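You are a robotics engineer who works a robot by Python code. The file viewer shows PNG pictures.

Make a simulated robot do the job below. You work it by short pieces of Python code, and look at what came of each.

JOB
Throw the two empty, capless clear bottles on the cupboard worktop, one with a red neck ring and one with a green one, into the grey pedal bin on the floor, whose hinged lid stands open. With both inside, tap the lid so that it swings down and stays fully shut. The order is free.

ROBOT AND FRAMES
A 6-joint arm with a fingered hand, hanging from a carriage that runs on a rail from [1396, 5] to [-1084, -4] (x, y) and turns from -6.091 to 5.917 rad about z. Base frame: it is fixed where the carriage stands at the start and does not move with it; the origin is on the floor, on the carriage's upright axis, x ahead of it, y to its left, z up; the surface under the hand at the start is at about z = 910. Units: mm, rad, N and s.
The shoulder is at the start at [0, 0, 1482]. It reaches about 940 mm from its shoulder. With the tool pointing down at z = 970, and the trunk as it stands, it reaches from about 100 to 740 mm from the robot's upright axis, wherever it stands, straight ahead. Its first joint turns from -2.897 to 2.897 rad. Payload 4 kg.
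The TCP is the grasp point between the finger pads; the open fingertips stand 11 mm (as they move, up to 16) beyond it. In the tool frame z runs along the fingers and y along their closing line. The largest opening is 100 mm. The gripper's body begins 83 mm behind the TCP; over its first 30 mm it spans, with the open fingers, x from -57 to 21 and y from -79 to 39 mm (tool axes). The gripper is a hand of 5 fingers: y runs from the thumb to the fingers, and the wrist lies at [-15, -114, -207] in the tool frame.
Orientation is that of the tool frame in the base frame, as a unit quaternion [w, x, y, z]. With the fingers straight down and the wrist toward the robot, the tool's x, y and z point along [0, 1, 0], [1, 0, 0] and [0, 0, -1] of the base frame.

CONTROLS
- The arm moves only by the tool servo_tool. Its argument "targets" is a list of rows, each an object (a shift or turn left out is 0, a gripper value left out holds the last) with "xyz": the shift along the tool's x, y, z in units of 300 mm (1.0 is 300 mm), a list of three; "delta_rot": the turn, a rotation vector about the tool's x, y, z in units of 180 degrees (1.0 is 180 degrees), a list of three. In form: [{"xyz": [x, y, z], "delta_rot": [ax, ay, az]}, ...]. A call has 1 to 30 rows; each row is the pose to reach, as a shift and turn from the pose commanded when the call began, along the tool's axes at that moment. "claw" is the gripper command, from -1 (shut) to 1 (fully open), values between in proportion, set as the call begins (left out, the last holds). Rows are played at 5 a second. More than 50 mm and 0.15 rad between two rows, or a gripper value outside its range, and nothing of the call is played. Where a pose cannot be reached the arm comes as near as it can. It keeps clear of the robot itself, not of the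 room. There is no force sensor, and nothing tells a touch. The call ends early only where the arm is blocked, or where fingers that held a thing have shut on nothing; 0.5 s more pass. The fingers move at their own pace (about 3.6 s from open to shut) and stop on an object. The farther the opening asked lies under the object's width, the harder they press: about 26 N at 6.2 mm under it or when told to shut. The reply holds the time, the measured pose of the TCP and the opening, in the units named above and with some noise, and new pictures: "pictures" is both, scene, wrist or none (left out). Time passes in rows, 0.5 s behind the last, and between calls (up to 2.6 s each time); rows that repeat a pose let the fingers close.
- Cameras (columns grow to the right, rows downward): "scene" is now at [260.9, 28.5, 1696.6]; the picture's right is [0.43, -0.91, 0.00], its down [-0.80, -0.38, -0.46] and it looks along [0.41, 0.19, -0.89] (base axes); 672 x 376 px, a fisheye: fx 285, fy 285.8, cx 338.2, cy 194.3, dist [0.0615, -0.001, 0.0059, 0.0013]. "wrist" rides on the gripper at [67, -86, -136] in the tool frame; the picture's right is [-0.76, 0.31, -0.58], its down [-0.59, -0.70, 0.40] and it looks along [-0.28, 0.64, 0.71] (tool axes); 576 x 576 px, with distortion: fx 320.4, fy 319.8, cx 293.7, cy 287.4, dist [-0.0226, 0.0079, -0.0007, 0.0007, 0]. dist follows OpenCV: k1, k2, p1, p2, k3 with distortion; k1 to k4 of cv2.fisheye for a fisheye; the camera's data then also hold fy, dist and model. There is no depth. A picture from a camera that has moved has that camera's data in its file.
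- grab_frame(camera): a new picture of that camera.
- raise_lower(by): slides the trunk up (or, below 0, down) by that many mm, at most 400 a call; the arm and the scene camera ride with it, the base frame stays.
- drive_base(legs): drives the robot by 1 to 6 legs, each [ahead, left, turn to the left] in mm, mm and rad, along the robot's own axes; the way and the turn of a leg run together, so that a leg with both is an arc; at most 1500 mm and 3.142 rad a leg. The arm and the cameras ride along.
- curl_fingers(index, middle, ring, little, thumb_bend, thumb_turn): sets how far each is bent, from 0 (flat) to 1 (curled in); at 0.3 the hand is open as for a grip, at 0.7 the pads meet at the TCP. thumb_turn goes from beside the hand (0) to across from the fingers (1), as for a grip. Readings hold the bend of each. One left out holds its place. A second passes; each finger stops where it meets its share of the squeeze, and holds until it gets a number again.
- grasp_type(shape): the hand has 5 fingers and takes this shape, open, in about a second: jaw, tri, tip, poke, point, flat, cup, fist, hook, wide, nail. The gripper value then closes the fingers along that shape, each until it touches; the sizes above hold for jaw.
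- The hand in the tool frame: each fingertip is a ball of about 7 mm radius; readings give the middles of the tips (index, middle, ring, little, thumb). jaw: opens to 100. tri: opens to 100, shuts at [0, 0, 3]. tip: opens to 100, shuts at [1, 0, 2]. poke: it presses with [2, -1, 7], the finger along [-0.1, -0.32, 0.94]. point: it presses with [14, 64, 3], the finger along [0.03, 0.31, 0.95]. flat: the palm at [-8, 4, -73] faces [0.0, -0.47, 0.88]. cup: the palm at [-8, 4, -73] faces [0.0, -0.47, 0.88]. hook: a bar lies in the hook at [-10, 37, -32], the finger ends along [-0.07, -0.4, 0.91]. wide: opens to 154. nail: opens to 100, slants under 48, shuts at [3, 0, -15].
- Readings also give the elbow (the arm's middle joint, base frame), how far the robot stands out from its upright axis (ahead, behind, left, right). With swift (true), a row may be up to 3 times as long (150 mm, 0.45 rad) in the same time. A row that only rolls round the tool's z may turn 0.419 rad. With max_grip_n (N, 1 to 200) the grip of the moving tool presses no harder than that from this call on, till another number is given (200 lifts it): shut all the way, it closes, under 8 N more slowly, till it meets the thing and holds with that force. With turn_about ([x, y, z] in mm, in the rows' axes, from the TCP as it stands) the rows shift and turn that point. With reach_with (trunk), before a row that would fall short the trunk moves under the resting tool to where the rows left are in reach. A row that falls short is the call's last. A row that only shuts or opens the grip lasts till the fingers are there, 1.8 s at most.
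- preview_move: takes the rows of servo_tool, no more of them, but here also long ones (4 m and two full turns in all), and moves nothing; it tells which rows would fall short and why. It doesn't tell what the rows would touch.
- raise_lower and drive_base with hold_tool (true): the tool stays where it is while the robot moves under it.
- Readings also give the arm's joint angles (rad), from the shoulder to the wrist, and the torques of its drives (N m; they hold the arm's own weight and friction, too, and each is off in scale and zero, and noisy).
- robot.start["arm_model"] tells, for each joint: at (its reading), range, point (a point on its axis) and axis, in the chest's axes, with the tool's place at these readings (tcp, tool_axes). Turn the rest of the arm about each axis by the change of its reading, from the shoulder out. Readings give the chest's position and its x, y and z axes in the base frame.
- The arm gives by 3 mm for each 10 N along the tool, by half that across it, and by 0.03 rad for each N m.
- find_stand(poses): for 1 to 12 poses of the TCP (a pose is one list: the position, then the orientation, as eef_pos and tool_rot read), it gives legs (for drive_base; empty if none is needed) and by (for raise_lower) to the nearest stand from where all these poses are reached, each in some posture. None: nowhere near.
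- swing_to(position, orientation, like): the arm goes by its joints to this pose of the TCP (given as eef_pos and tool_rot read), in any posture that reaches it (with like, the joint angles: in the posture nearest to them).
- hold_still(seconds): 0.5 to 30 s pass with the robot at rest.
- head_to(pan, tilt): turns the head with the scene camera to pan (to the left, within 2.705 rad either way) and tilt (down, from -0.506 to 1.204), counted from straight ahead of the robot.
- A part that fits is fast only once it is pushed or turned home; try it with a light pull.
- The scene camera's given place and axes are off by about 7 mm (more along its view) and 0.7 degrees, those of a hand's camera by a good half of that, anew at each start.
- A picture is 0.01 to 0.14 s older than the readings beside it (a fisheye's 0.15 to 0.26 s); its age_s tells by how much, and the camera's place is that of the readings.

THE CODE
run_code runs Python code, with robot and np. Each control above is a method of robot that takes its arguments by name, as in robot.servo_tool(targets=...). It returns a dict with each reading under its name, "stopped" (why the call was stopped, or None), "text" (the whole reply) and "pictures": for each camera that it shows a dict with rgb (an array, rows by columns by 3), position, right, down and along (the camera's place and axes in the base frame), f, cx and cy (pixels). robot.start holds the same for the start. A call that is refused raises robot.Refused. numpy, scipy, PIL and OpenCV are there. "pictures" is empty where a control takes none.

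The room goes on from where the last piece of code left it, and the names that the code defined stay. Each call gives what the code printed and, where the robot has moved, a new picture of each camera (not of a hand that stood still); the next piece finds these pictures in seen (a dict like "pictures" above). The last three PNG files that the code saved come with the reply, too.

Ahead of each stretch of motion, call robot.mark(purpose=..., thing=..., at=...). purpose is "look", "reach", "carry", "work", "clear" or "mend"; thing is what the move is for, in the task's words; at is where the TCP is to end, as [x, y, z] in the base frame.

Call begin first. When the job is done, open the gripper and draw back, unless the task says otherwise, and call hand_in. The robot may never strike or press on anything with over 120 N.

Request:
begin()

```text
The code runs in /workdir/runs/start0.
clock: 0.0
eef_pos: [407.2, 314.2, 1134.4]
tool_rot: [-0.002, 0.706, 0.708, 0.002]
grip_width: 99.7
shape: jaw
bend: [0.3, 0.3, 0.3, 0.3, 0.3, 0.98]
fingertips: [[6.0, 54.4, 0.0], [-11.1, 57.3, 4.8], [-28.1, 57.1, -0.1], [-43.0, 52.8, -20.8], [0.1, -58.1, 3.2]]
joint angles: [-0.639, 0.408, 0.0, 1.963, -0.984, -2.011, 1.471]
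joint torques: [0.27, 23.86, -1.79, 4.39, 0.44, -0.15, 0.08]
elbow: [147.4, 111.0, 1157.7]
trunk travel left (down, up): [-515.0, 85.0]
robot x, y, heading: [-0.6, -0.2, 0.003]
stands out: [478.0, 99.0, 398.0, 99.0]
chest position: [-1.0, 1.2, 1482.1]
chest axes: [[1.0, 0.0, 0.0], [0.0, 1.0, 0.0], [0.0, 0.0, 1.0]]
head pan, tilt: [0.44, 1.094]
at 0 s; pictures: scene, wrist
```

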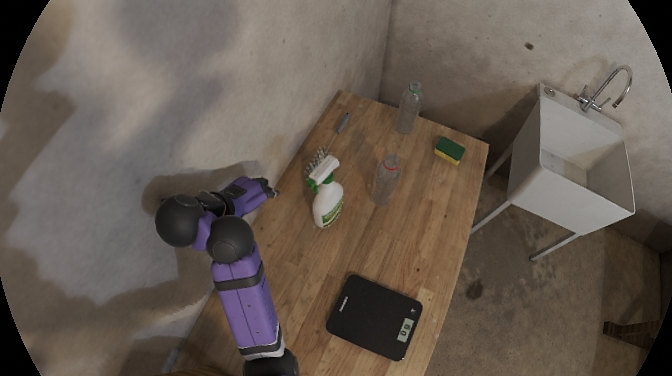

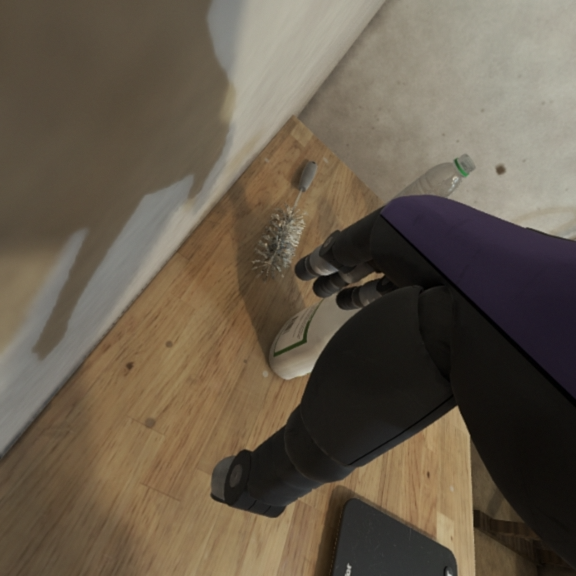

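```python
import json
for k,v in robot.start.items():
    if k=='pictures':
        for c,p in v.items():
            print(c,{a:(b if a!='rgb' else b.shape) for a,b in p.items()})
    else: print(k,v)
from PIL import Image
import cv2
p=robot.start['pictures']['scene']
Image.fromarray(p['rgb']).resize((1680,940),Image.LANCZOS).save('s0.png')
```

```text
stopped None
text clock: 0.0
eef_pos: [407.2, 314.2, 1134.4]
tool_rot: [-0.002, 0.706, 0.708, 0.002]
grip_width: 99.7
shape: jaw
bend: [0.3, 0.3, 0.3, 0.3, 0.3, 0.98]
fingertips: [[6.0, 54.4, 0.0], [-11.1, 57.3, 4.8], [-28.1, 57.1, -0.1], [-43.0, 52.8, -20.8], [0.1, -58.1, 3.2]]
joint angles: [-0.639, 0.408, 0.0, 1.963, -0.984, -2.011, 1.471]
joint torques: [0.27, 23.86, -1.79, 4.39, 0.44, -0.15, 0.08]
elbow: [147.4, 111.0, 1157.7]
trunk travel left (down, up): [-515.0, 85.0]
robot x, y, heading: [-0.6, -0.2, 0.003]
stands out: [478.0, 99.0, 398.0, 99.0]
chest position: [-1.0, 1.2, 1482.1]
chest axes: [[1.0, 0.0, 0.0], [0.0, 1.0, 0.0], [0.0, 0.0, 1.0]]
head pan, tilt: [0.44, 1.094]
clock 0.0
eef_pos [407.2, 314.2, 1134.4]
tool_rot [-0.002, 0.706, 0.708, 0.002]
grip_width 99.7
shape jaw
bend [0.3, 0.3, 0.3, 0.3, 0.3, 0.98]
fingertips [[6.0, 54.4, 0.0], [-11.1, 57.3, 4.8], [-28.1, 57.1, -0.1], [-43.0, 52.8, -20.8], [0.1, -58.1, 3.2]]
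joint angles [-0.639, 0.408, 0.0, 1.963, -0.984, -2.011, 1.471]
joint torques [0.27, 23.86, -1.79, 4.39, 0.44, -0.15, 0.08]
elbow [147.4, 111.0, 1157.7]
trunk travel left (down, up) [-515.0, 85.0]
robot x, y, heading [-0.6, -0.2, 0.003]
stands out [478.0, 99.0, 398.0, 99.0]
chest position [-1.0, 1.2, 1482.1]
chest axes [[1.0, 0.0, 0.0], [0.0, 1.0, 0.0], [0.0, 0.0, 1.0]]
head pan, tilt [0.44, 1.094]
scene {'position': array([ 260.9,   28.5, 1696.6]), 'right': array([ 0.4251, -0.9051,  0.    ]), 'down': array([-0.8044, -0.3778, -0.4584]), 'along': array([ 0.4149,  0.1949, -0.8887]), 'f': 285.0, 'cx': 338.2, 'cy': 194.3, 'fy': 285.8, 'dist': array([ 0.0615, -0.001 ,  0.0059,  0.0013]), 'model': 'fisheye', 'age_s': 0.244, 'rgb': (376, 672, 3)}
wrist {'position': array([ 321.3,  382.5, 1270.4]), 'right': array([ 0.3099, -0.7579,  0.5742]), 'down': array([-0.7004, -0.5904, -0.4011]), 'along': array([ 0.643 , -0.2778, -0.7137]), 'f': 320.4, 'cx': 293.7, 'cy': 287.4, 'fy': 319.8, 'dist': array([-0.0226,  0.0079, -0.0007,  0.0007,  0.    ]), 'model': 'radial', 'age_s': 0.045, 'rgb': (576, 576, 3)}
arm_model {'at': [-0.63879, 0.40911, 0.0, 1.9635, -0.98367, -2.0101, 1.47096], 'range': [[-2.86234, 2.86234], [-1.15192, 2.16421], [0.0, 0.0], [0.03491, 2.56563], [-1.46608, 1.46608], [-2.00713, 2.00713], [-3.00197, 3.00197]], 'point': [[0.0, 0.0, 102.8], [0.0, 0.0, 0.0], [35.6, 26.4, -102.1], [146.1, 108.6, -325.6], [307.2, 228.2, -172.2], [292.6, 298.3, -141.1], [334.7, 298.7, -197.0]], 'axis': [[0.0, 0.0, -1.0], [0.5963, -0.8028, 0.0], [0.0, 0.0, 0.0], [0.5963, -0.8028, 0.0], [0.5769, 0.4285, -0.6954], [0.7951, -0.0995, 0.5983], [0.6017, 0.006, -0.7987]], 'slides': [False, False, False, False, False, False, False], 'tcp': [406.7, 314.7, -348.0], 'tool_axes': [[-0.0037, 1.0, 0.0047],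 [1.0, 0.0037, -0.0001], [-0.0001, 0.0047, -1.0]]}
at 0 s; pictures: s0.png
```

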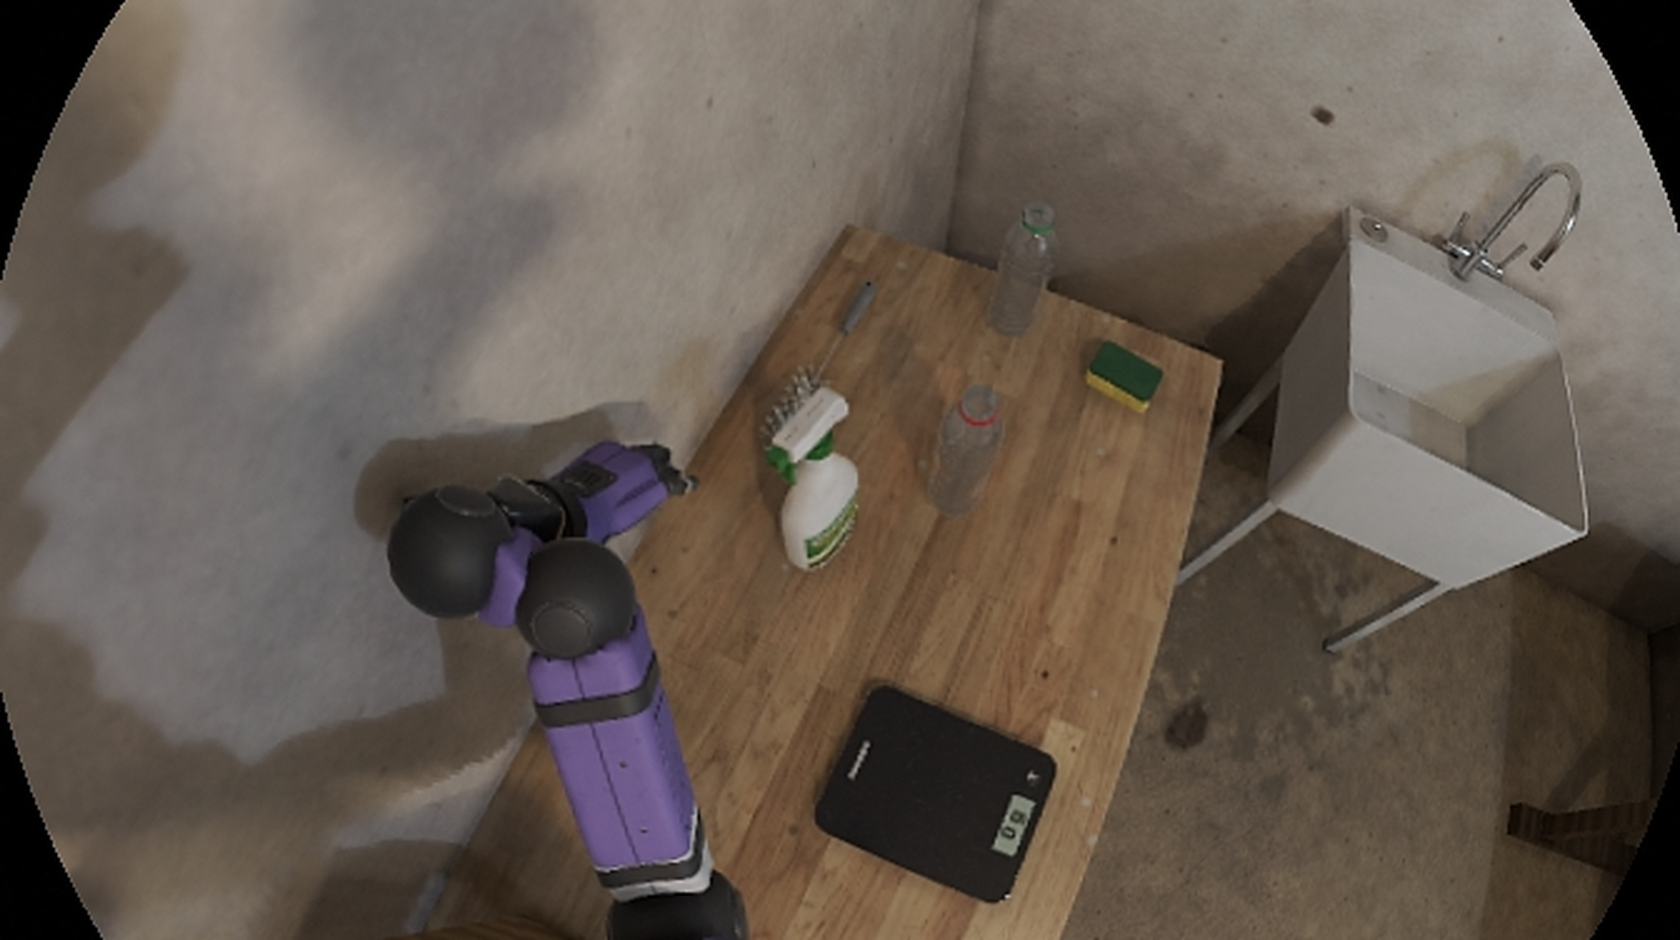

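```python
S0=robot.start['pictures']['scene']; W0=robot.start['pictures']['wrist']
robot.mark(purpose="look",thing="grey pedal bin",at=[407,314,1134])
r=robot.head_to(pan=-1.9,tilt=1.0)
print(r['text'])
S1=r['pictures']['scene']
print({a:b for a,b in S1.items() if a!='rgb'})
def big(p,name,s=2.5):
    im=Image.fromarray(p['rgb']); im.resize((int(im.width*s),int(im.height*s)),Image.LANCZOS).save(name)
big(S1,'s1.png')
```

```text
clock: 2.6
eef_pos: [407.2, 314.2, 1134.4]
tool_rot: [-0.002, 0.706, 0.708, 0.002]
grip_width: 99.7
shape: jaw
bend: [0.3, 0.3, 0.3, 0.3, 0.3, 0.98]
fingertips: [[6.0, 54.4, 0.0], [-11.1, 57.3, 4.8], [-28.1, 57.1, -0.1], [-43.0, 52.8, -20.8], [0.1, -58.1, 3.2]]
joint angles: [-0.639, 0.408, 0.0, 1.963, -0.984, -2.011, 1.471]
joint torques: [0.3, 23.61, -1.81, 4.34, 0.46, -0.16, 0.08]
elbow: [147.4, 111.0, 1157.7]
trunk travel left (down, up): [-515.0, 85.0]
robot x, y, heading: [-0.6, -0.2, 0.003]
stands out: [478.0, 99.0, 398.0, 121.0]
chest position: [-1.0, 1.2, 1482.1]
chest axes: [[1.0, 0.0, 0.0], [0.0, 1.0, 0.0], [0.0, 0.0, 1.0]]
head pan, tilt: [-1.899, 1.002]
{'position': array([ 176.2,  -70.1, 1703.2]), 'right': array([-0.9465,  0.3226,  0.    ]), 'down': array([ 0.2717,  0.7972, -0.5391]), 'along': array([-0.1739, -0.5102, -0.8423]), 'f': 285.0, 'cx': 338.2, 'cy': 194.3, 'fy': 285.8, 'dist': array([ 0.0615, -0.001 ,  0.0059,  0.0013]), 'model': 'fisheye', 'age_s': 0.259}
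at 3 s; pictures: scene, wrist, s1.png
```

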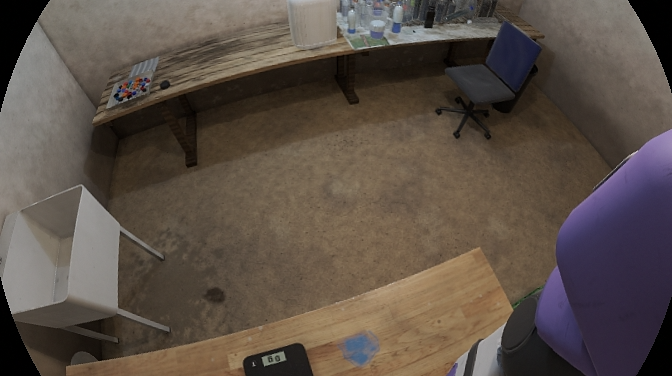

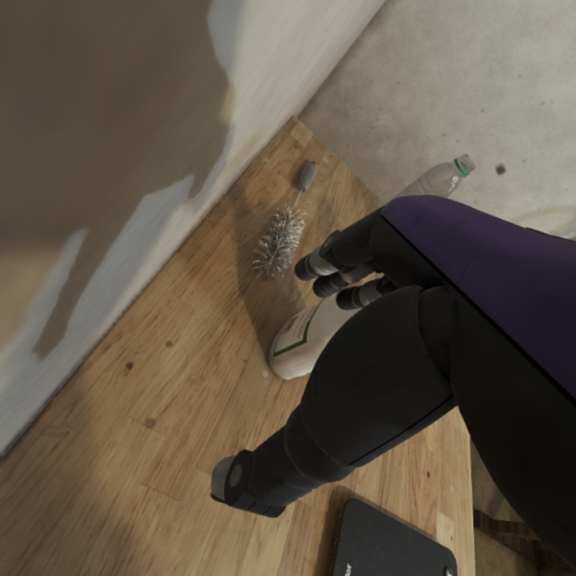

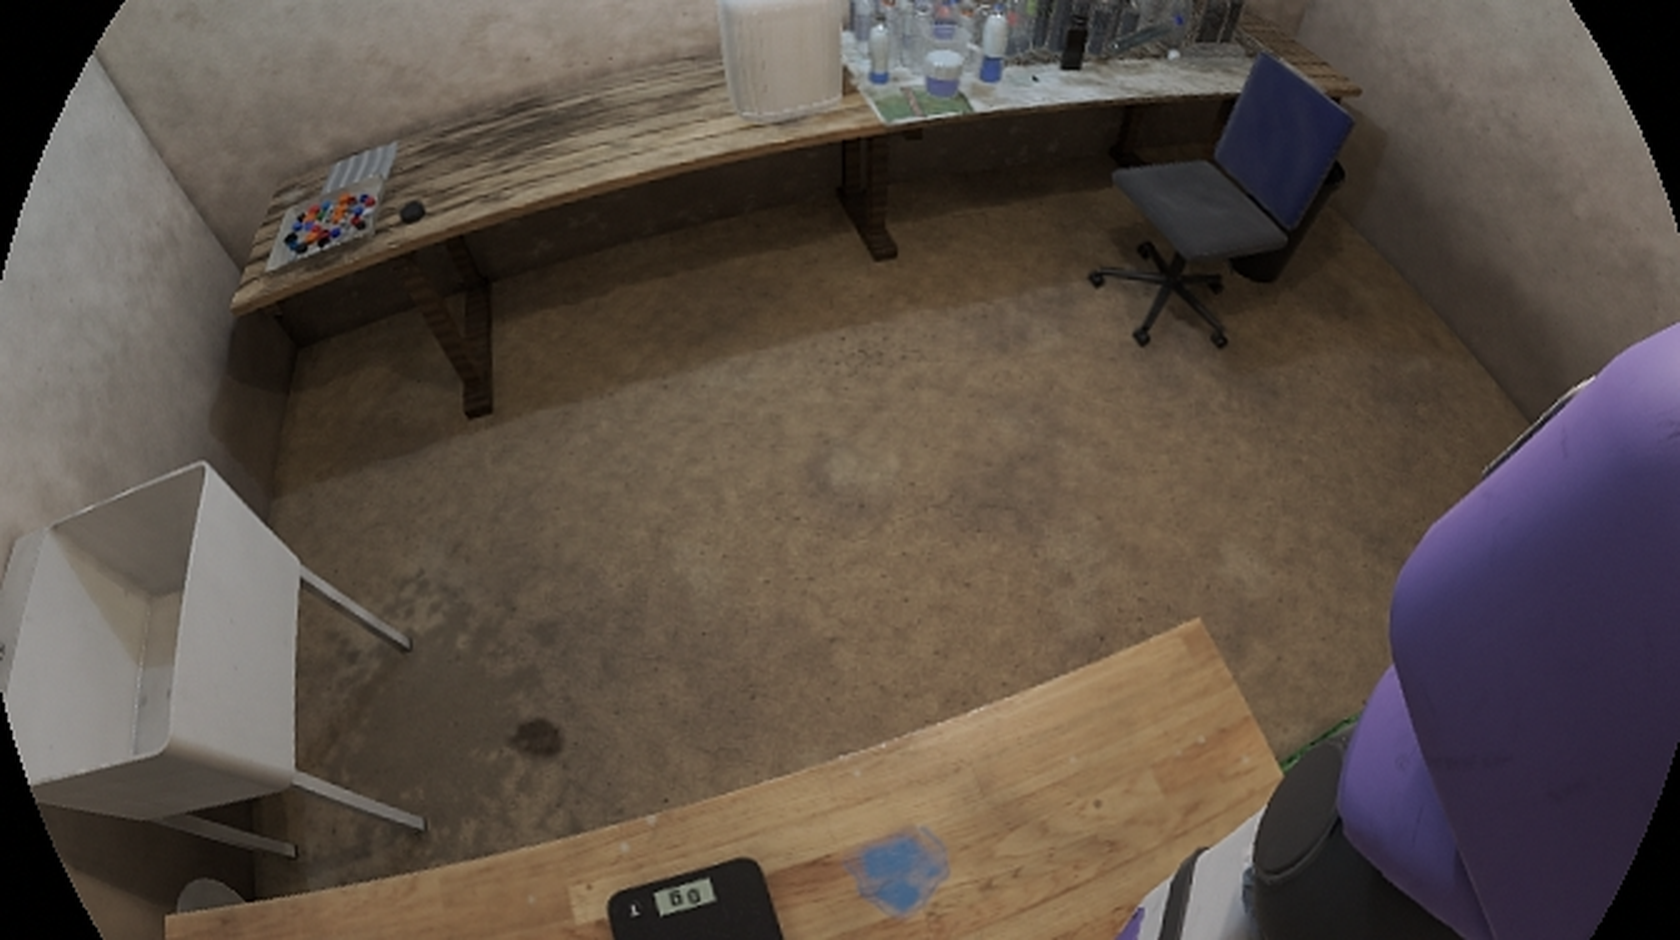

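```python
from scipy.spatial.transform import Rotation as Rot
np.set_printoptions(precision=3,suppress=True)
def K(p): return np.array([[p['f'],0,p['cx']],[0,p['fy'],p['cy']],[0,0,1]],float)
def Rc(p): return np.array([p['right'],p['down'],p['along']],float).T
def ray(p,u,v):
    pt=np.array([[[u,v]]],float)
    if p['model']=='fisheye':
        x=(u-p['cx'])/p['f']; y=(v-p['cy'])/p['fy']; td=np.hypot(x,y); t=td; k=p['dist']
        for _ in range(30):
            f=t*(1+k[0]*t**2+k[1]*t**4+k[2]*t**6+k[3]*t**8)-td
            t-=f/(1+3*k[0]*t**2+5*k[1]*t**4+7*k[2]*t**6+9*k[3]*t**8)
        d=np.array([np.sin(t)*x/max(td,1e-9),np.sin(t)*y/max(td,1e-9),np.cos(t)])
    else:
        n=cv2.undistortPoints(pt,K(p),np.array(p['dist'],float))[0,0]; d=np.array([n[0],n[1],1.])
    d=Rc(p)@d
    return np.array(p['position'],float),d/np.linalg.norm(d)
def onz(p,u,v,z):
    o,d=ray(p,u,v); return o+d*(z-o[2])/d[2]
def proj(p,P):
    P=np.atleast_2d(np.array(P,float)); c=(P-p['position'])@Rc(p)
    if p['model']=='fisheye':
        r=np.hypot(c[:,0],c[:,1]); t=np.arctan2(r,c[:,2]); k=p['dist']
        td=t*(1+k[0]*t**2+k[1]*t**4+k[2]*t**6+k[3]*t**8)
        return np.c_[p['cx']+p['f']*td*c[:,0]/r,p['cy']+p['fy']*td*c[:,1]/r]
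    return cv2.projectPoints(c,np.zeros(3),np.zeros(3),K(p),np.array(p['dist'],float))[0][:,0]
def tri(obs):
    A=np.zeros((3,3));b=np.zeros(3);R=[]
    for p,u,v in obs:
        o,d=ray(p,u,v);M=np.eye(3)-np.outer(d,d);A+=M;b+=M@o;R.append((M,o))
    X=np.linalg.solve(A,b)
    return X,[round(float(np.linalg.norm(M@(X-o))),1) for M,o in R]
def crop(p,box,name,s=8,gain=1.0,grid=10):
    from PIL import ImageDraw
    x0,y0,x1,y1=box
    a=np.clip(p['rgb'][y0:y1,x0:x1].astype(float)*gain,0,255).astype(np.uint8)
    im=Image.fromarray(a).resize(((x1-x0)*s,(y1-y0)*s),Image.BICUBIC)
    d=ImageDraw.Draw(im)
    if grid:
        for x in range((x0//grid+1)*grid,x1,grid):
            X=(x-x0+.5)*s; d.line([X,0,X,8],fill='yellow'); d.text((X+2,8),str(x),fill='yellow')
        for y in range((y0//grid+1)*grid,y1,grid):
            Y=(y-y0+.5)*s; d.line([0,Y,8,Y],fill='yellow'); d.text((10,Y-5),str(y),fill='yellow')
    im.save(name); return im
for n,(u,v) in dict(c1=(339,90),c2=(489,144),c3=(425,375),gb=(404.5,127),rb=(381,198),spr=(326,218),sponge=(449,153)).items(): print(n,onz(S0,u,v,910))
for n,(u,v) in dict(c2=(66,366),c4=(479.5,247)).items(): print(n,onz(S1,u,v,910))
for z in (0,300,500,700): print(z,onz(S1,82,352,z),onz(S1,530,293,z),onz(S0,421,115,z))
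print(tri([(S0,339,90),(W0,295,116)]),tri([(S0,489,144),(S1,66,366)]))
crop(S0,(360,70,450,215),'a.png',7); crop(S1,(30,310,150,376),'b.png',8,1.8); crop(W0,(370,130,500,230),'c.png',7)
```

```text
c1 [1053.749  397.374  910.   ]
c2 [1062.342 -223.055  910.   ]
c3 [ 245.65  -228.805  910.   ]
gb [981.398  98.882 910.   ]
rb [672.947  75.282 910.   ]
spr [540.806 200.225 910.   ]
sponge [942.946 -83.9   910.   ]
c2 [1045.295 -216.317  910.   ]
c4 [-348.084 -218.514  910.   ]
0 [1877.56  -463.817    0.   ] [-1135.304    49.184     0.   ] [2006.802   94.676    0.   ]
300 [1577.884 -394.468  300.   ] [-904.297   28.173  300.   ] [1698.084   82.974  300.   ]
500 [1378.1   -348.235  500.   ] [-750.292   14.166  500.   ] [1492.273   75.173  500.   ]
700 [1178.316 -302.003  700.   ] [-596.288    0.159  700.   ] [1286.461   67.372  700.   ]
(array([1062.932,  405.233,  906.172]), [5.9, 5.9]) (array([1052.678, -219.065,  911.244]), [6.3, 6.3])
at 3 s; pictures: a.png, b.png, c.png
```

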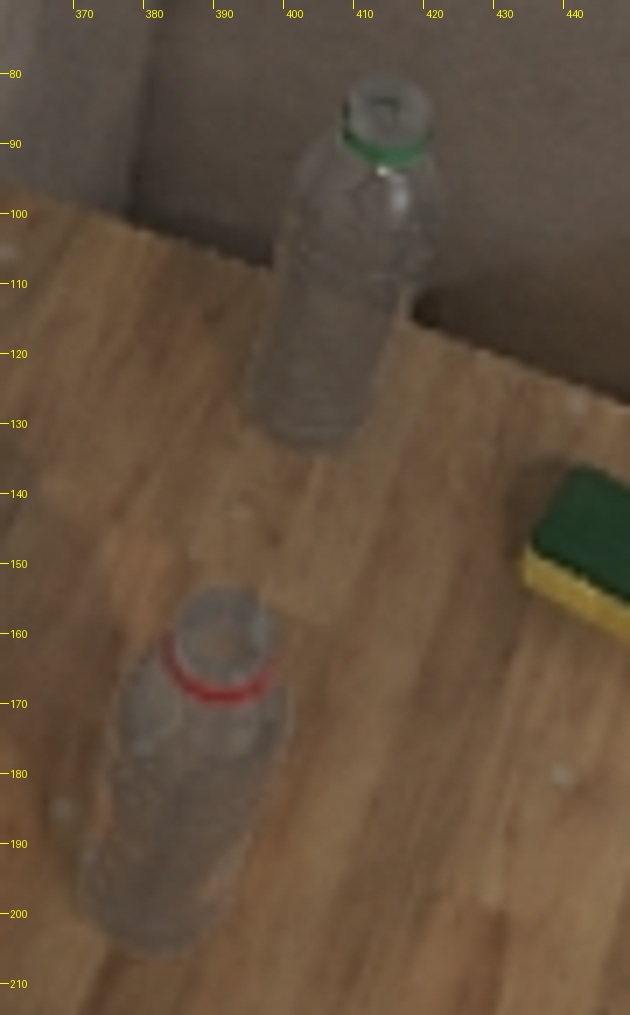

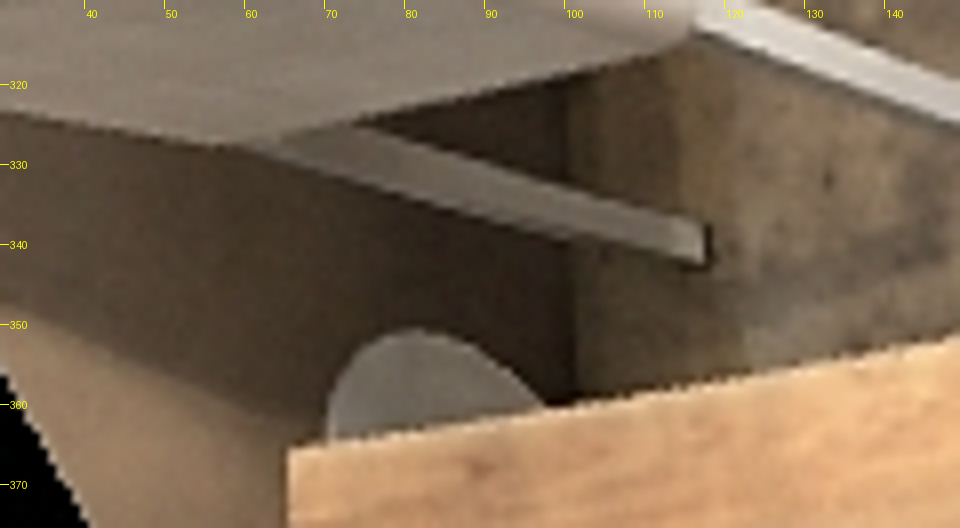

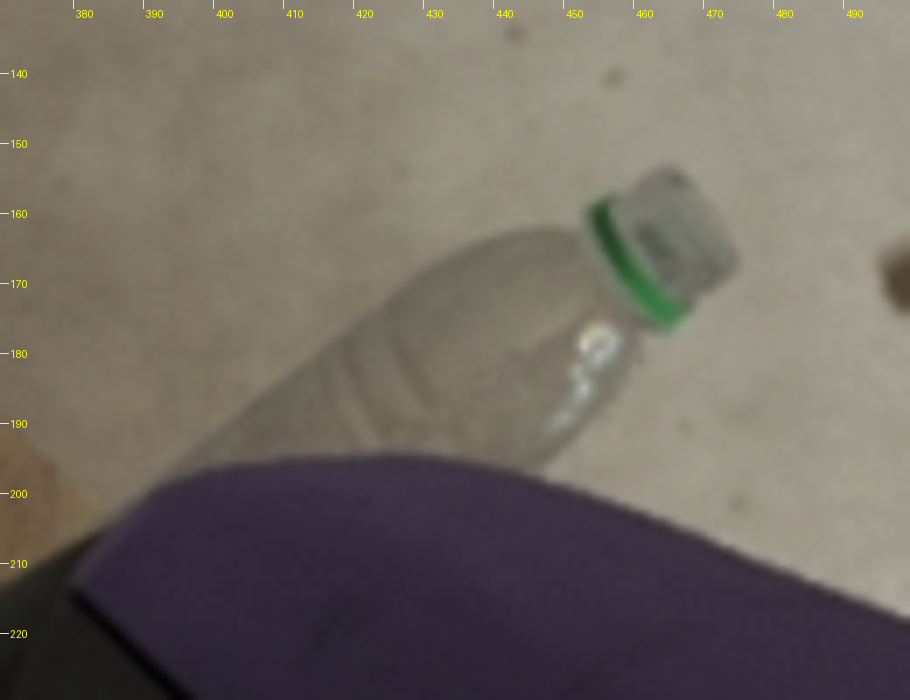

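```python
crop(S1,(480,260,580,330),'a.png',10,1.8)
print(tri([(S0,414.5,88.3),(W0,460.5,167)]))
for z in (0,):
    print(onz(S1,101,350,0),onz(S1,117.5,341,0),onz(S1,169,330,0),onz(S1,163,258,0), onz(S1,118,140,0), onz(S1,535,85,0),onz(S1,610,168,0))
```

```text
(array([ 973.824,  103.683, 1108.204]), [4.5, 4.5])
[1698.097 -455.496    0.   ] [1548.891 -495.181    0.   ] [1138.641 -497.459    0.   ] [1140.811 -998.888    0.   ] [ 1716.859 -2431.505     0.   ] [-2948.967 -1819.352     0.   ] [-2934.     -501.032     0.   ]
at 3 s; pictures: a.png
```

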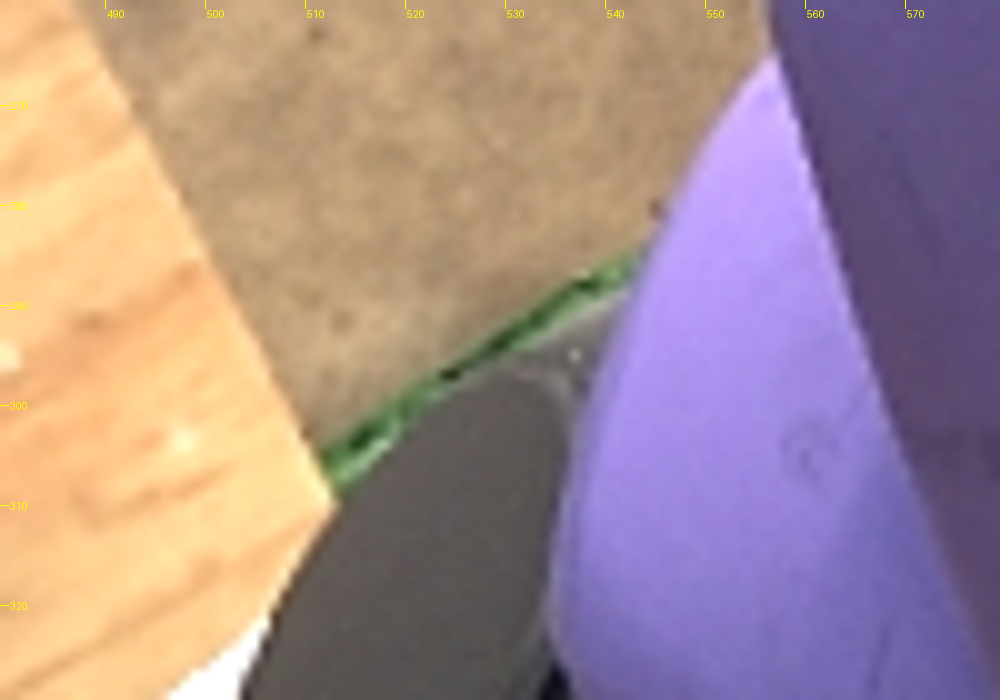

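```python
robot.mark(purpose="look",thing="grey pedal bin",at=[407,314,1134])
r=robot.head_to(pan=1.85,tilt=0.95)
S2=r['pictures']['scene']
print({a:b for a,b in S2.items() if a!='rgb'})
big(S2,'s1.png')
```

```text
{'position': array([ 178.8,   74.5, 1707.2]), 'right': array([0.962, 0.274, 0.   ]), 'down': array([ 0.223, -0.781, -0.583]), 'along': array([-0.16 ,  0.561, -0.812]), 'f': 285.0, 'cx': 338.2, 'cy': 194.3, 'fy': 285.8, 'dist': array([ 0.061, -0.001,  0.006,  0.001]), 'model': 'fisheye', 'age_s': 0.243}
at 6 s; pictures: scene, wrist, s1.png
```

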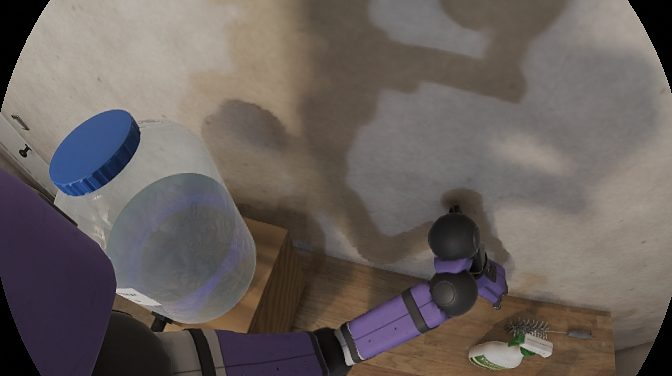

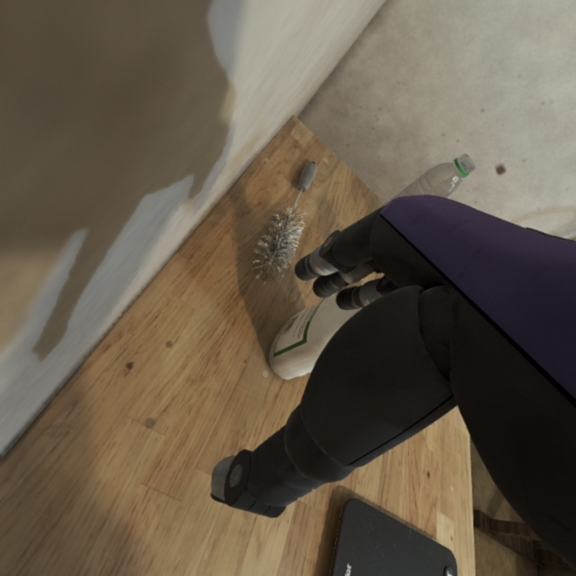

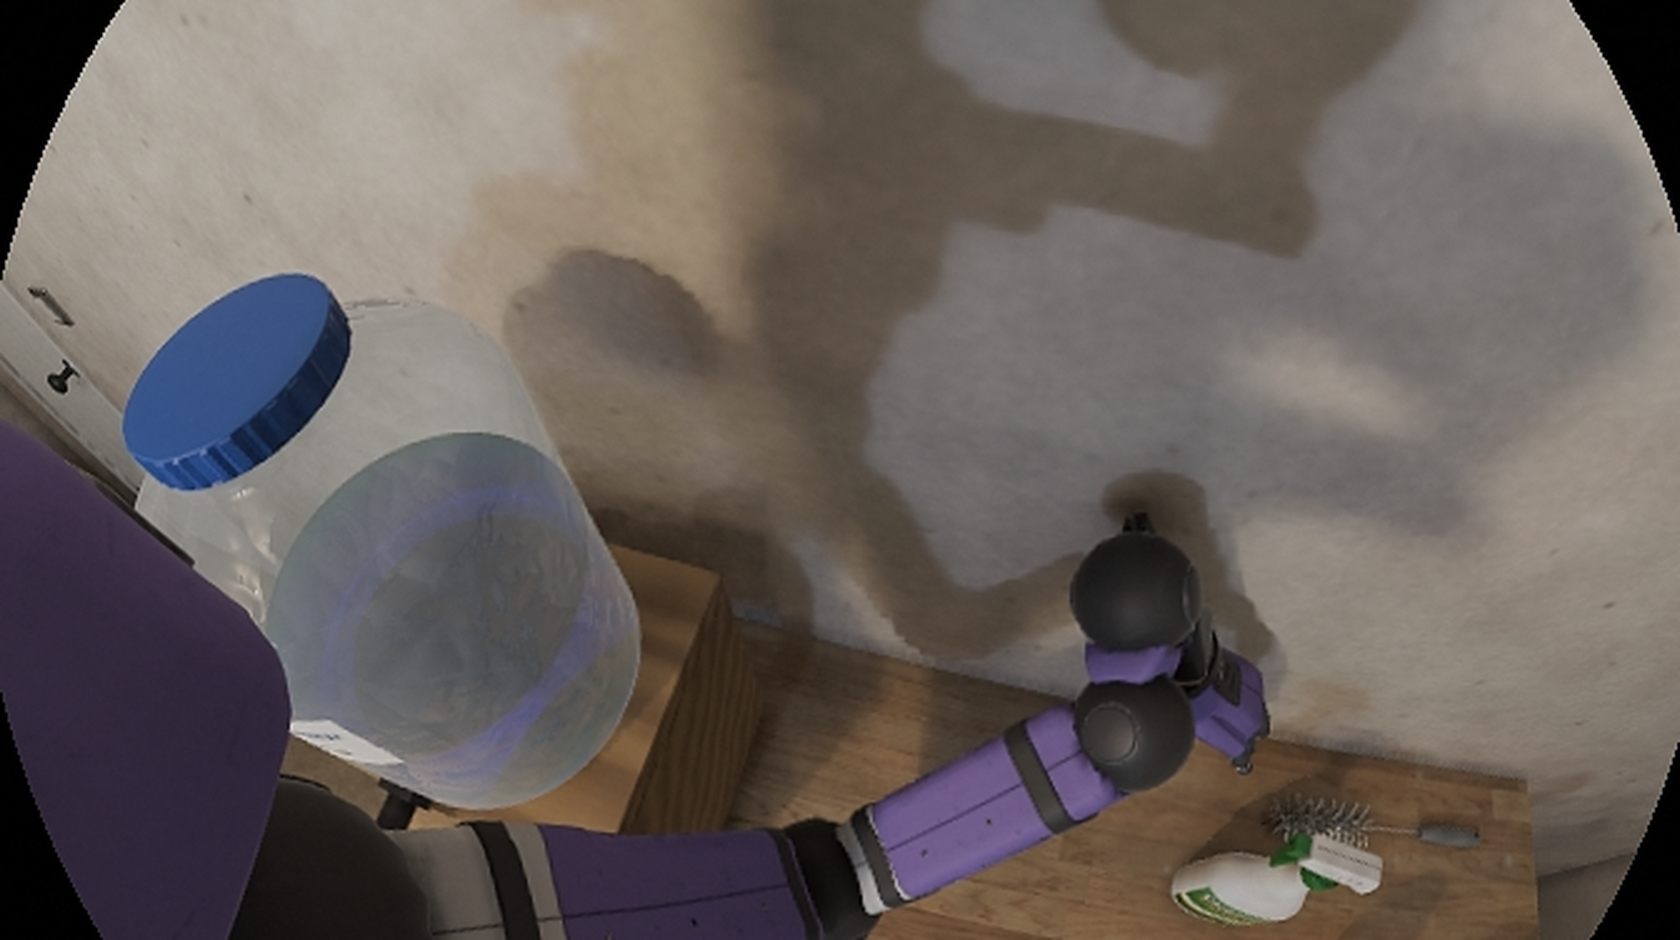

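```python
crop(S2,(40,90,340,376),'a.png',4,1.4,20)
print('stand bottom back',onz(S2,306,276,910),onz(S2,290,331,910), 'counter back',onz(S2,400,272,910),onz(S2,610,311,910))
def ony(p,u,v,y):
    o,d=ray(p,u,v); return o+d*(y-o[1])/d[1]
def onx(p,u,v,x):
    o,d=ray(p,u,v); return o+d*(x-o[0])/d[0]
b=onz(S2,306,276,910); t=ony(S2,287,230,b[1]); print('top',t, onz(S2,247,332,t[2]),onz(S2,165,328,t[2]))
for y in (240,260,280): print('cap',ony(S2,91,147,y))
for z in (1100,1150,1200): print('tap',onz(S2,160,322,z))
for x in (665,673,680): print('red ring',onx(S0,391,163,x),'top',onx(S0,391.7,160,x))
for x in (970,975,981): print('green ring',onx(S0,414.5,88.3,x),'top',onx(S0,415.3,84.8,x))
print('spray head',tri([(S0,334,161),(S2,549,349)]))
AM=robot.start['arm_model']
q_at=np.array(AM['at']);AX=np.array(AM['axis']);PT=np.array(AM['point']);RNG=np.array(AM['range'])
R_at=Rot.from_matrix(np.array(AM['tool_axes']).T).as_matrix()
def fk(q,pts=False):
    R=np.eye(3);t=np.zeros(3);P=[]
    for i in range(7):
        P.append(R@PT[i]+t)
        if i==2: continue
        a=AX[i]/np.linalg.norm(AX[i]);Ri=Rot.from_rotvec(a*(q[i]-q_at[i])).as_matrix()
        t=t+R@(PT[i]-Ri@PT[i]);R=R@Ri
    p=R@np.array(AM['tcp'])+t
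    return (p,R@R_at,np.array(P)) if pts else (p,R@R_at)
p,R,P=fk(np.zeros(7),True);print(p,R,P)
Rr=np.eye(3)
for i in range(7):
    if i==2: continue
    print(i,Rr@AX[i]); Rr=Rr@Rot.from_rotvec(AX[i]/np.linalg.norm(AX[i])*(-q_at[i])).as_matrix()
```

```text
stand bottom back [ 11.847 317.355 910.   ] [ 21.02  152.397 910.   ] counter back [275.525 403.104 910.   ] [1061.275  405.991  910.   ]
top [  -2.004  317.355 1184.663] [   1.552   97.578 1184.663] [-157.789   40.306 1184.663]
cap [-318.629  240.    1437.109]
cap [-378.741  260.    1404.47 ]
cap [-438.853  280.    1371.831]
tap [-231.482   41.467 1100.   ]
tap [-197.697   44.187 1150.   ]
tap [-163.912   46.907 1200.   ]
red ring [ 665.      74.857 1116.727] top [ 665.      75.216 1129.625]
red ring [ 673.      75.774 1105.247] top [ 673.      76.141 1118.401]
red ring [ 680.      76.577 1095.202] top [ 680.      76.95  1108.579]
green ring [ 970.     100.485 1107.114] top [ 970.     100.932 1121.42 ]
green ring [ 975.     100.993 1102.957] top [ 975.     101.443 1117.364]
green ring [ 981.     101.602 1097.969] top [ 981.     102.056 1112.497]
spray head (array([ 578.579,  190.399, 1173.485]), [4.0, 4.0])
[ -33.337   15.032 -932.982] [[-0.     0.799 -0.602]
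 [ 1.     0.     0.   ]
 [ 0.    -0.602 -0.799]] [[   0.       0.     102.8  ]
 [   0.       0.       0.   ]
 [   0.048   -0.034 -111.305]
 [  37.497    0.067 -371.145]
 [  -0.013    0.016 -620.909]
 [  -0.      -0.008 -698.975]
 [  -0.011    0.004 -768.956]]
0 [ 0.  0. -1.]
1 [ 0. -1.  0.]
3 [ 0. -1. -0.]
4 [-1. -0. -0.]
5 [ 0. -1. -0.]
6 [ 0.  0. -1.]
at 6 s; pictures: a.png
```

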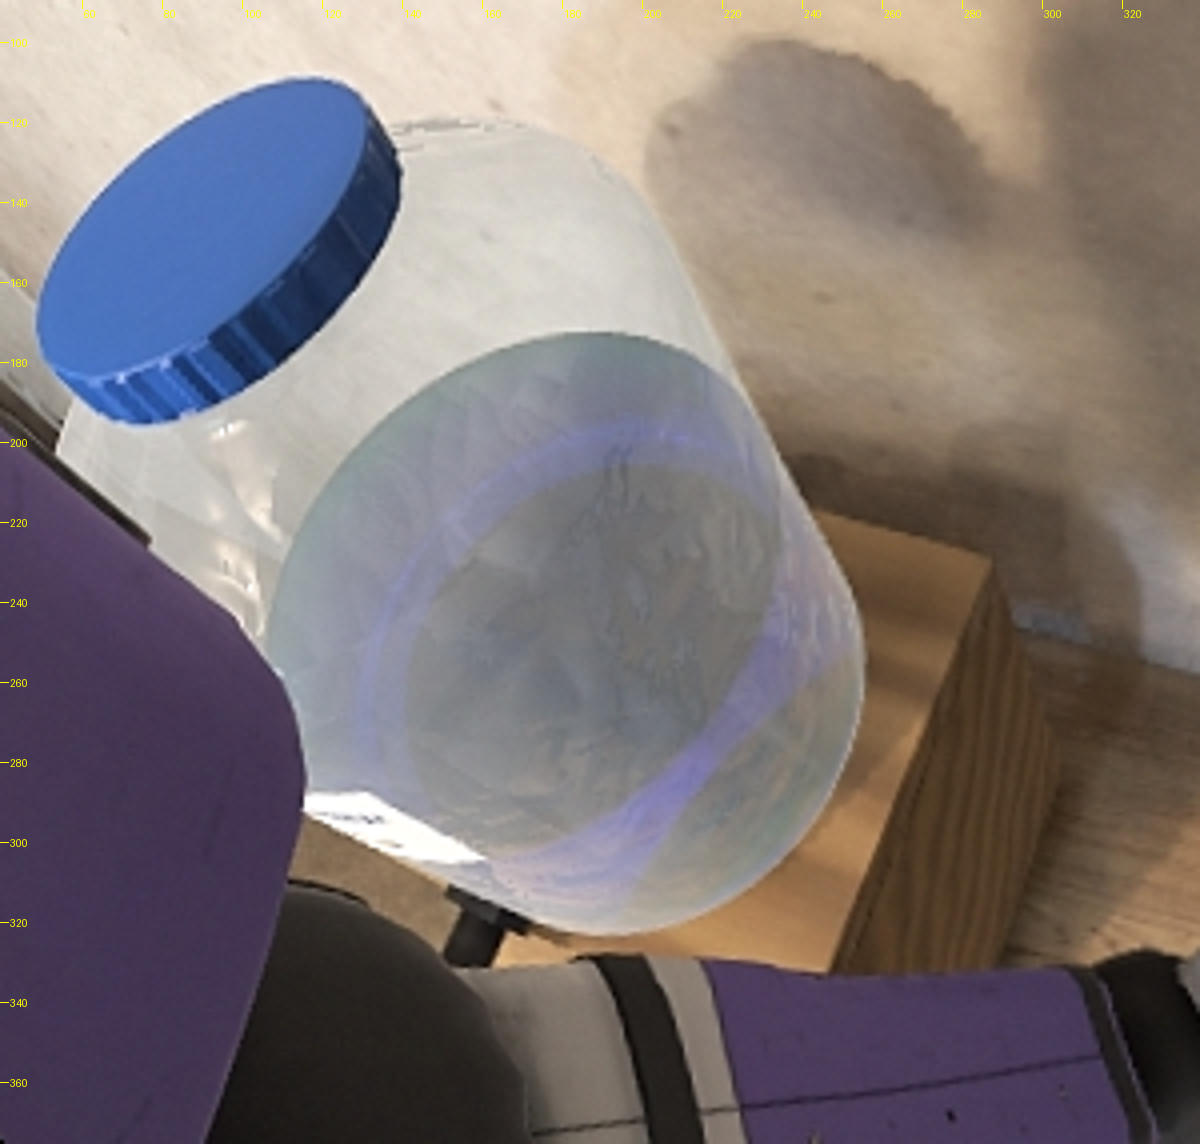

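```python
for z in (0,200,400,600,800):
    A=onz(S1,512,306,z);B=onz(S1,543,286,z);print(z,A,B,proj(S2,[A,B]).ravel())
for z in (0,400,700,910): print(z,onz(S2,135,305,z),onz(S2,118,297,z),onz(S2,55,203,z),onz(S2,78,224,z))
crop(S2,(95,270,195,345),'a.png',10,1.8)
crop(S2,(0,100,110,260),'b.png',6,1.6)
from scipy.optimize import least_squares
def fitcirc(P):
    P=np.array(P)[:,:2];f=lambda x:np.hypot(*(P-x[:2]).T)-x[2]
    s=least_squares(f,np.r_[P.mean(0),50]);return s.x,np.abs(s.fun).max()
capx=[(49,170),(55,150),(75,125),(100,112),(118,109),(129,115),(131,128),(122,149),(105,169),(85,181),(65,184),(53,180)]
for z in (1500,1520,1540,1560): print('cap',z,fitcirc([onz(S2,u,v,z) for u,v in capx]))
botx=[(255,255),(253,275),(245,294),(230,310),(210,320),(190,322),(170,319)]
for z in (1150,1185,1200,1220): print('bot',z,fitcirc([onz(S2,u,v,z) for u,v in botx]))
watx=[(107,245),(115,222),(135,195),(160,177),(188,172),(210,178),(225,192),(234,220)]
for z in (1300,1330,1360,1390): print('wat',z,fitcirc([onz(S2,u,v,z) for u,v in watx]))
shx=[(165,119),(180,124),(195,135),(203,147)]
for z in (1420,1440,1460,1480): print('sh',z,[onz(S2,u,v,z)[:2] for u,v in shx])
```

```text
0 [-957.364   61.356    0.   ] [-1264.732    56.161     0.   ] [167.276 311.964 134.501 295.192]
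200 [-824.254   45.92   200.   ] [-1095.529    41.335   200.   ] [166.001 314.631 133.232 297.657]
400 [-691.144   30.483  400.   ] [-926.326   26.508  400.   ] [164.339 318.126 131.579 300.887]
600 [-558.034   15.047  600.   ] [-757.123   11.682  600.   ] [162.084 322.904 129.337 305.305]
800 [-424.924   -0.389  800.   ] [-587.92    -3.144  800.   ] [158.85  329.824 126.124 311.709]
0 [-1220.79     -0.809     0.   ] [-1392.669   -13.539     0.   ] [-2809.381   387.332     0.   ] [-2262.28    320.397     0.   ]
400 [-892.864   16.836  400.   ] [-1024.471     7.089   400.   ] [-2109.245   314.035   400.   ] [-1690.33    262.783   400.   ]
700 [-646.919   30.07   700.   ] [-748.322   22.559  700.   ] [-1584.143   259.062   700.   ] [-1261.368   219.572   700.   ]
910 [-474.757   39.334  910.   ] [-555.018   33.389  910.   ] [-1216.571   220.581   910.   ] [-961.095  189.325  910.   ]
cap 1500 (array([-214.996,  206.652,   73.953]), np.float64(8.003802732543903))
cap 1520 (array([-176.984,  193.896,   66.815]), np.float64(7.231234906610155))
cap 1540 (array([-138.973,  181.14 ,   59.677]), np.float64(6.458667088754289))
cap 1560 (array([-100.962,  168.384,   52.538]), np.float64(5.686099258241633))
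bot 1150 (array([-176.705,  194.863,  133.158]), np.float64(2.8144151574766454))
bot 1185 (array([-154.375,  187.303,  124.794]), np.float64(2.637630288353037))
bot 1200 (array([-144.804,  184.062,  121.209]), np.float64(2.56186534492862))
bot 1220 (array([-132.044,  179.742,  116.43 ]), np.float64(2.460845415079703))
wat 1300 (array([-177.839,  198.258,  130.381]), np.float64(3.4936346057539254))
wat 1330 (array([-151.564,  189.14 ,  120.776]), np.float64(3.2362450175271533))
wat 1360 (array([-125.289,  180.022,  111.17 ]), np.float64(2.9788554347941556))
wat 1390 (array([-99.014, 170.904, 101.564]), np.float64(2.721465849608748))
sh 1420 [array([-222.521,  347.108]), array([-179.583,  340.737]), array([-131.629,  322.218]), array([-100.572,  301.37 ])]
sh 1440 [array([-194.574,  328.124]), array([-154.626,  322.197]), array([-110.012,  304.967]), array([-81.117, 285.571])]
sh 1460 [array([-166.627,  309.141]), array([-129.669,  303.657]), array([-88.394, 287.717]), array([-61.662, 269.772])]
sh 1480 [array([-138.68 ,  290.157]), array([-104.712,  285.116]), array([-66.776, 270.466]), array([-42.207, 253.974])]
at 6 s; pictures: a.png, b.png
```

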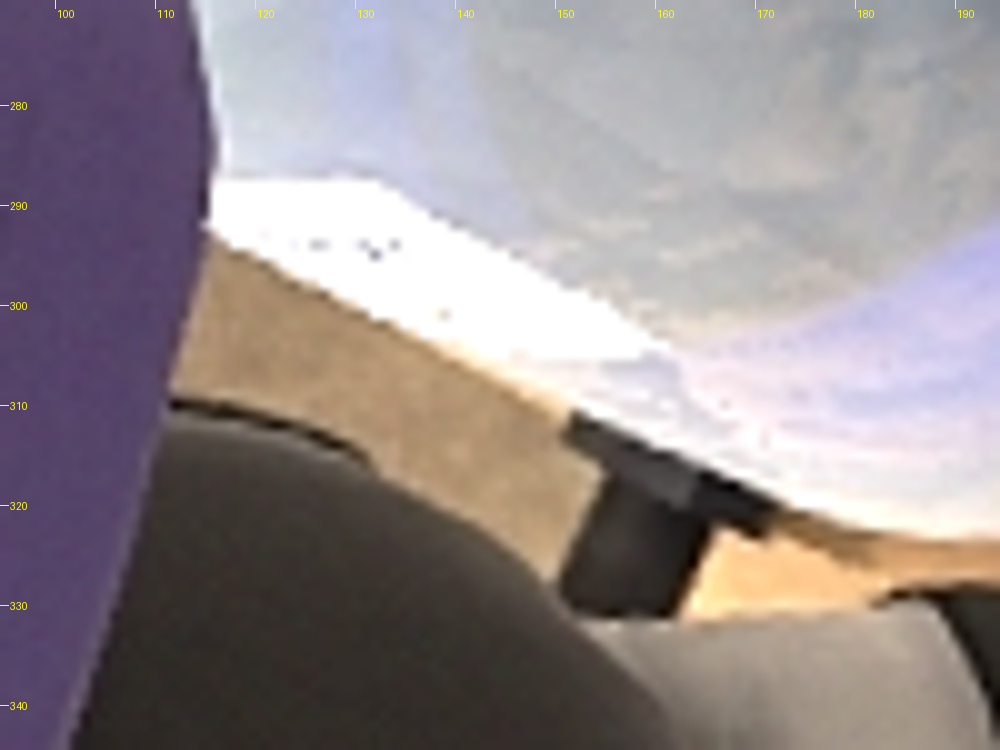

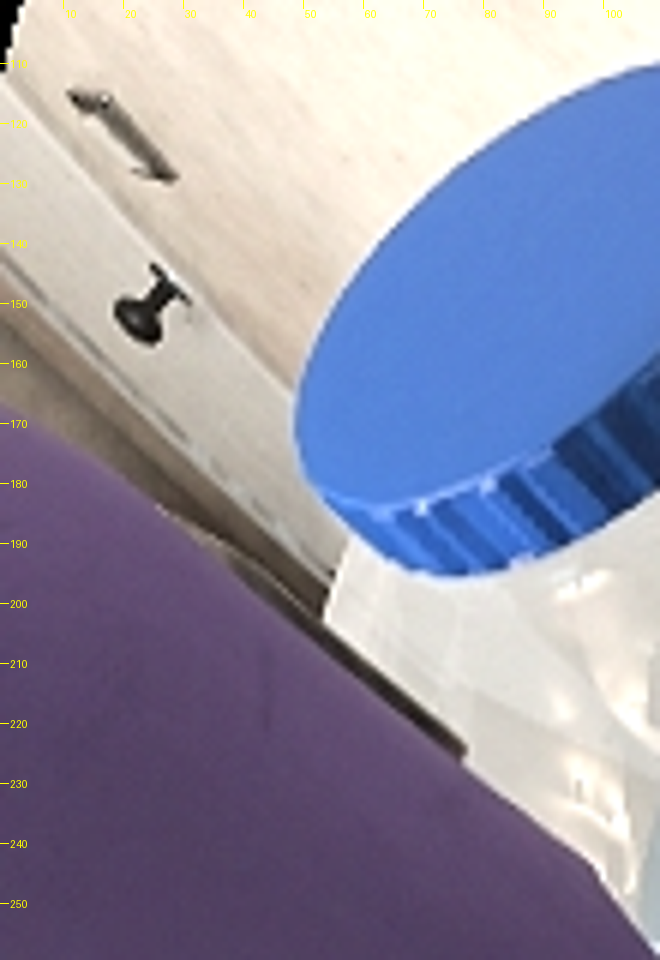

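```python
robot.mark(purpose="look",thing="clear bottle with the red neck ring",at=[407,314,1134])
r=robot.head_to(pan=-0.1,tilt=1.1)
S3=r['pictures']['scene']; last=r
print({a:b for a,b in S3.items() if a!='rgb'})
crop(S3,(220,70,370,250),'a.png',6,1.4)
crop(S2,(460,310,570,376),'b.png',8,1.4)
crop(S0,(295,145,355,235),'c.png',8,1.4)
```

```text
{'position': array([ 266.4,   -6.7, 1696.2]), 'right': array([-0.1  , -0.995,  0.   ]), 'down': array([-0.887,  0.089, -0.453]), 'along': array([ 0.451, -0.045, -0.891]), 'f': 285.0, 'cx': 338.2, 'cy': 194.3, 'fy': 285.8, 'dist': array([ 0.061, -0.001,  0.006,  0.001]), 'model': 'fisheye', 'age_s': 0.232}
at 8 s; pictures: scene, wrist, a.png, b.png, c.png
```

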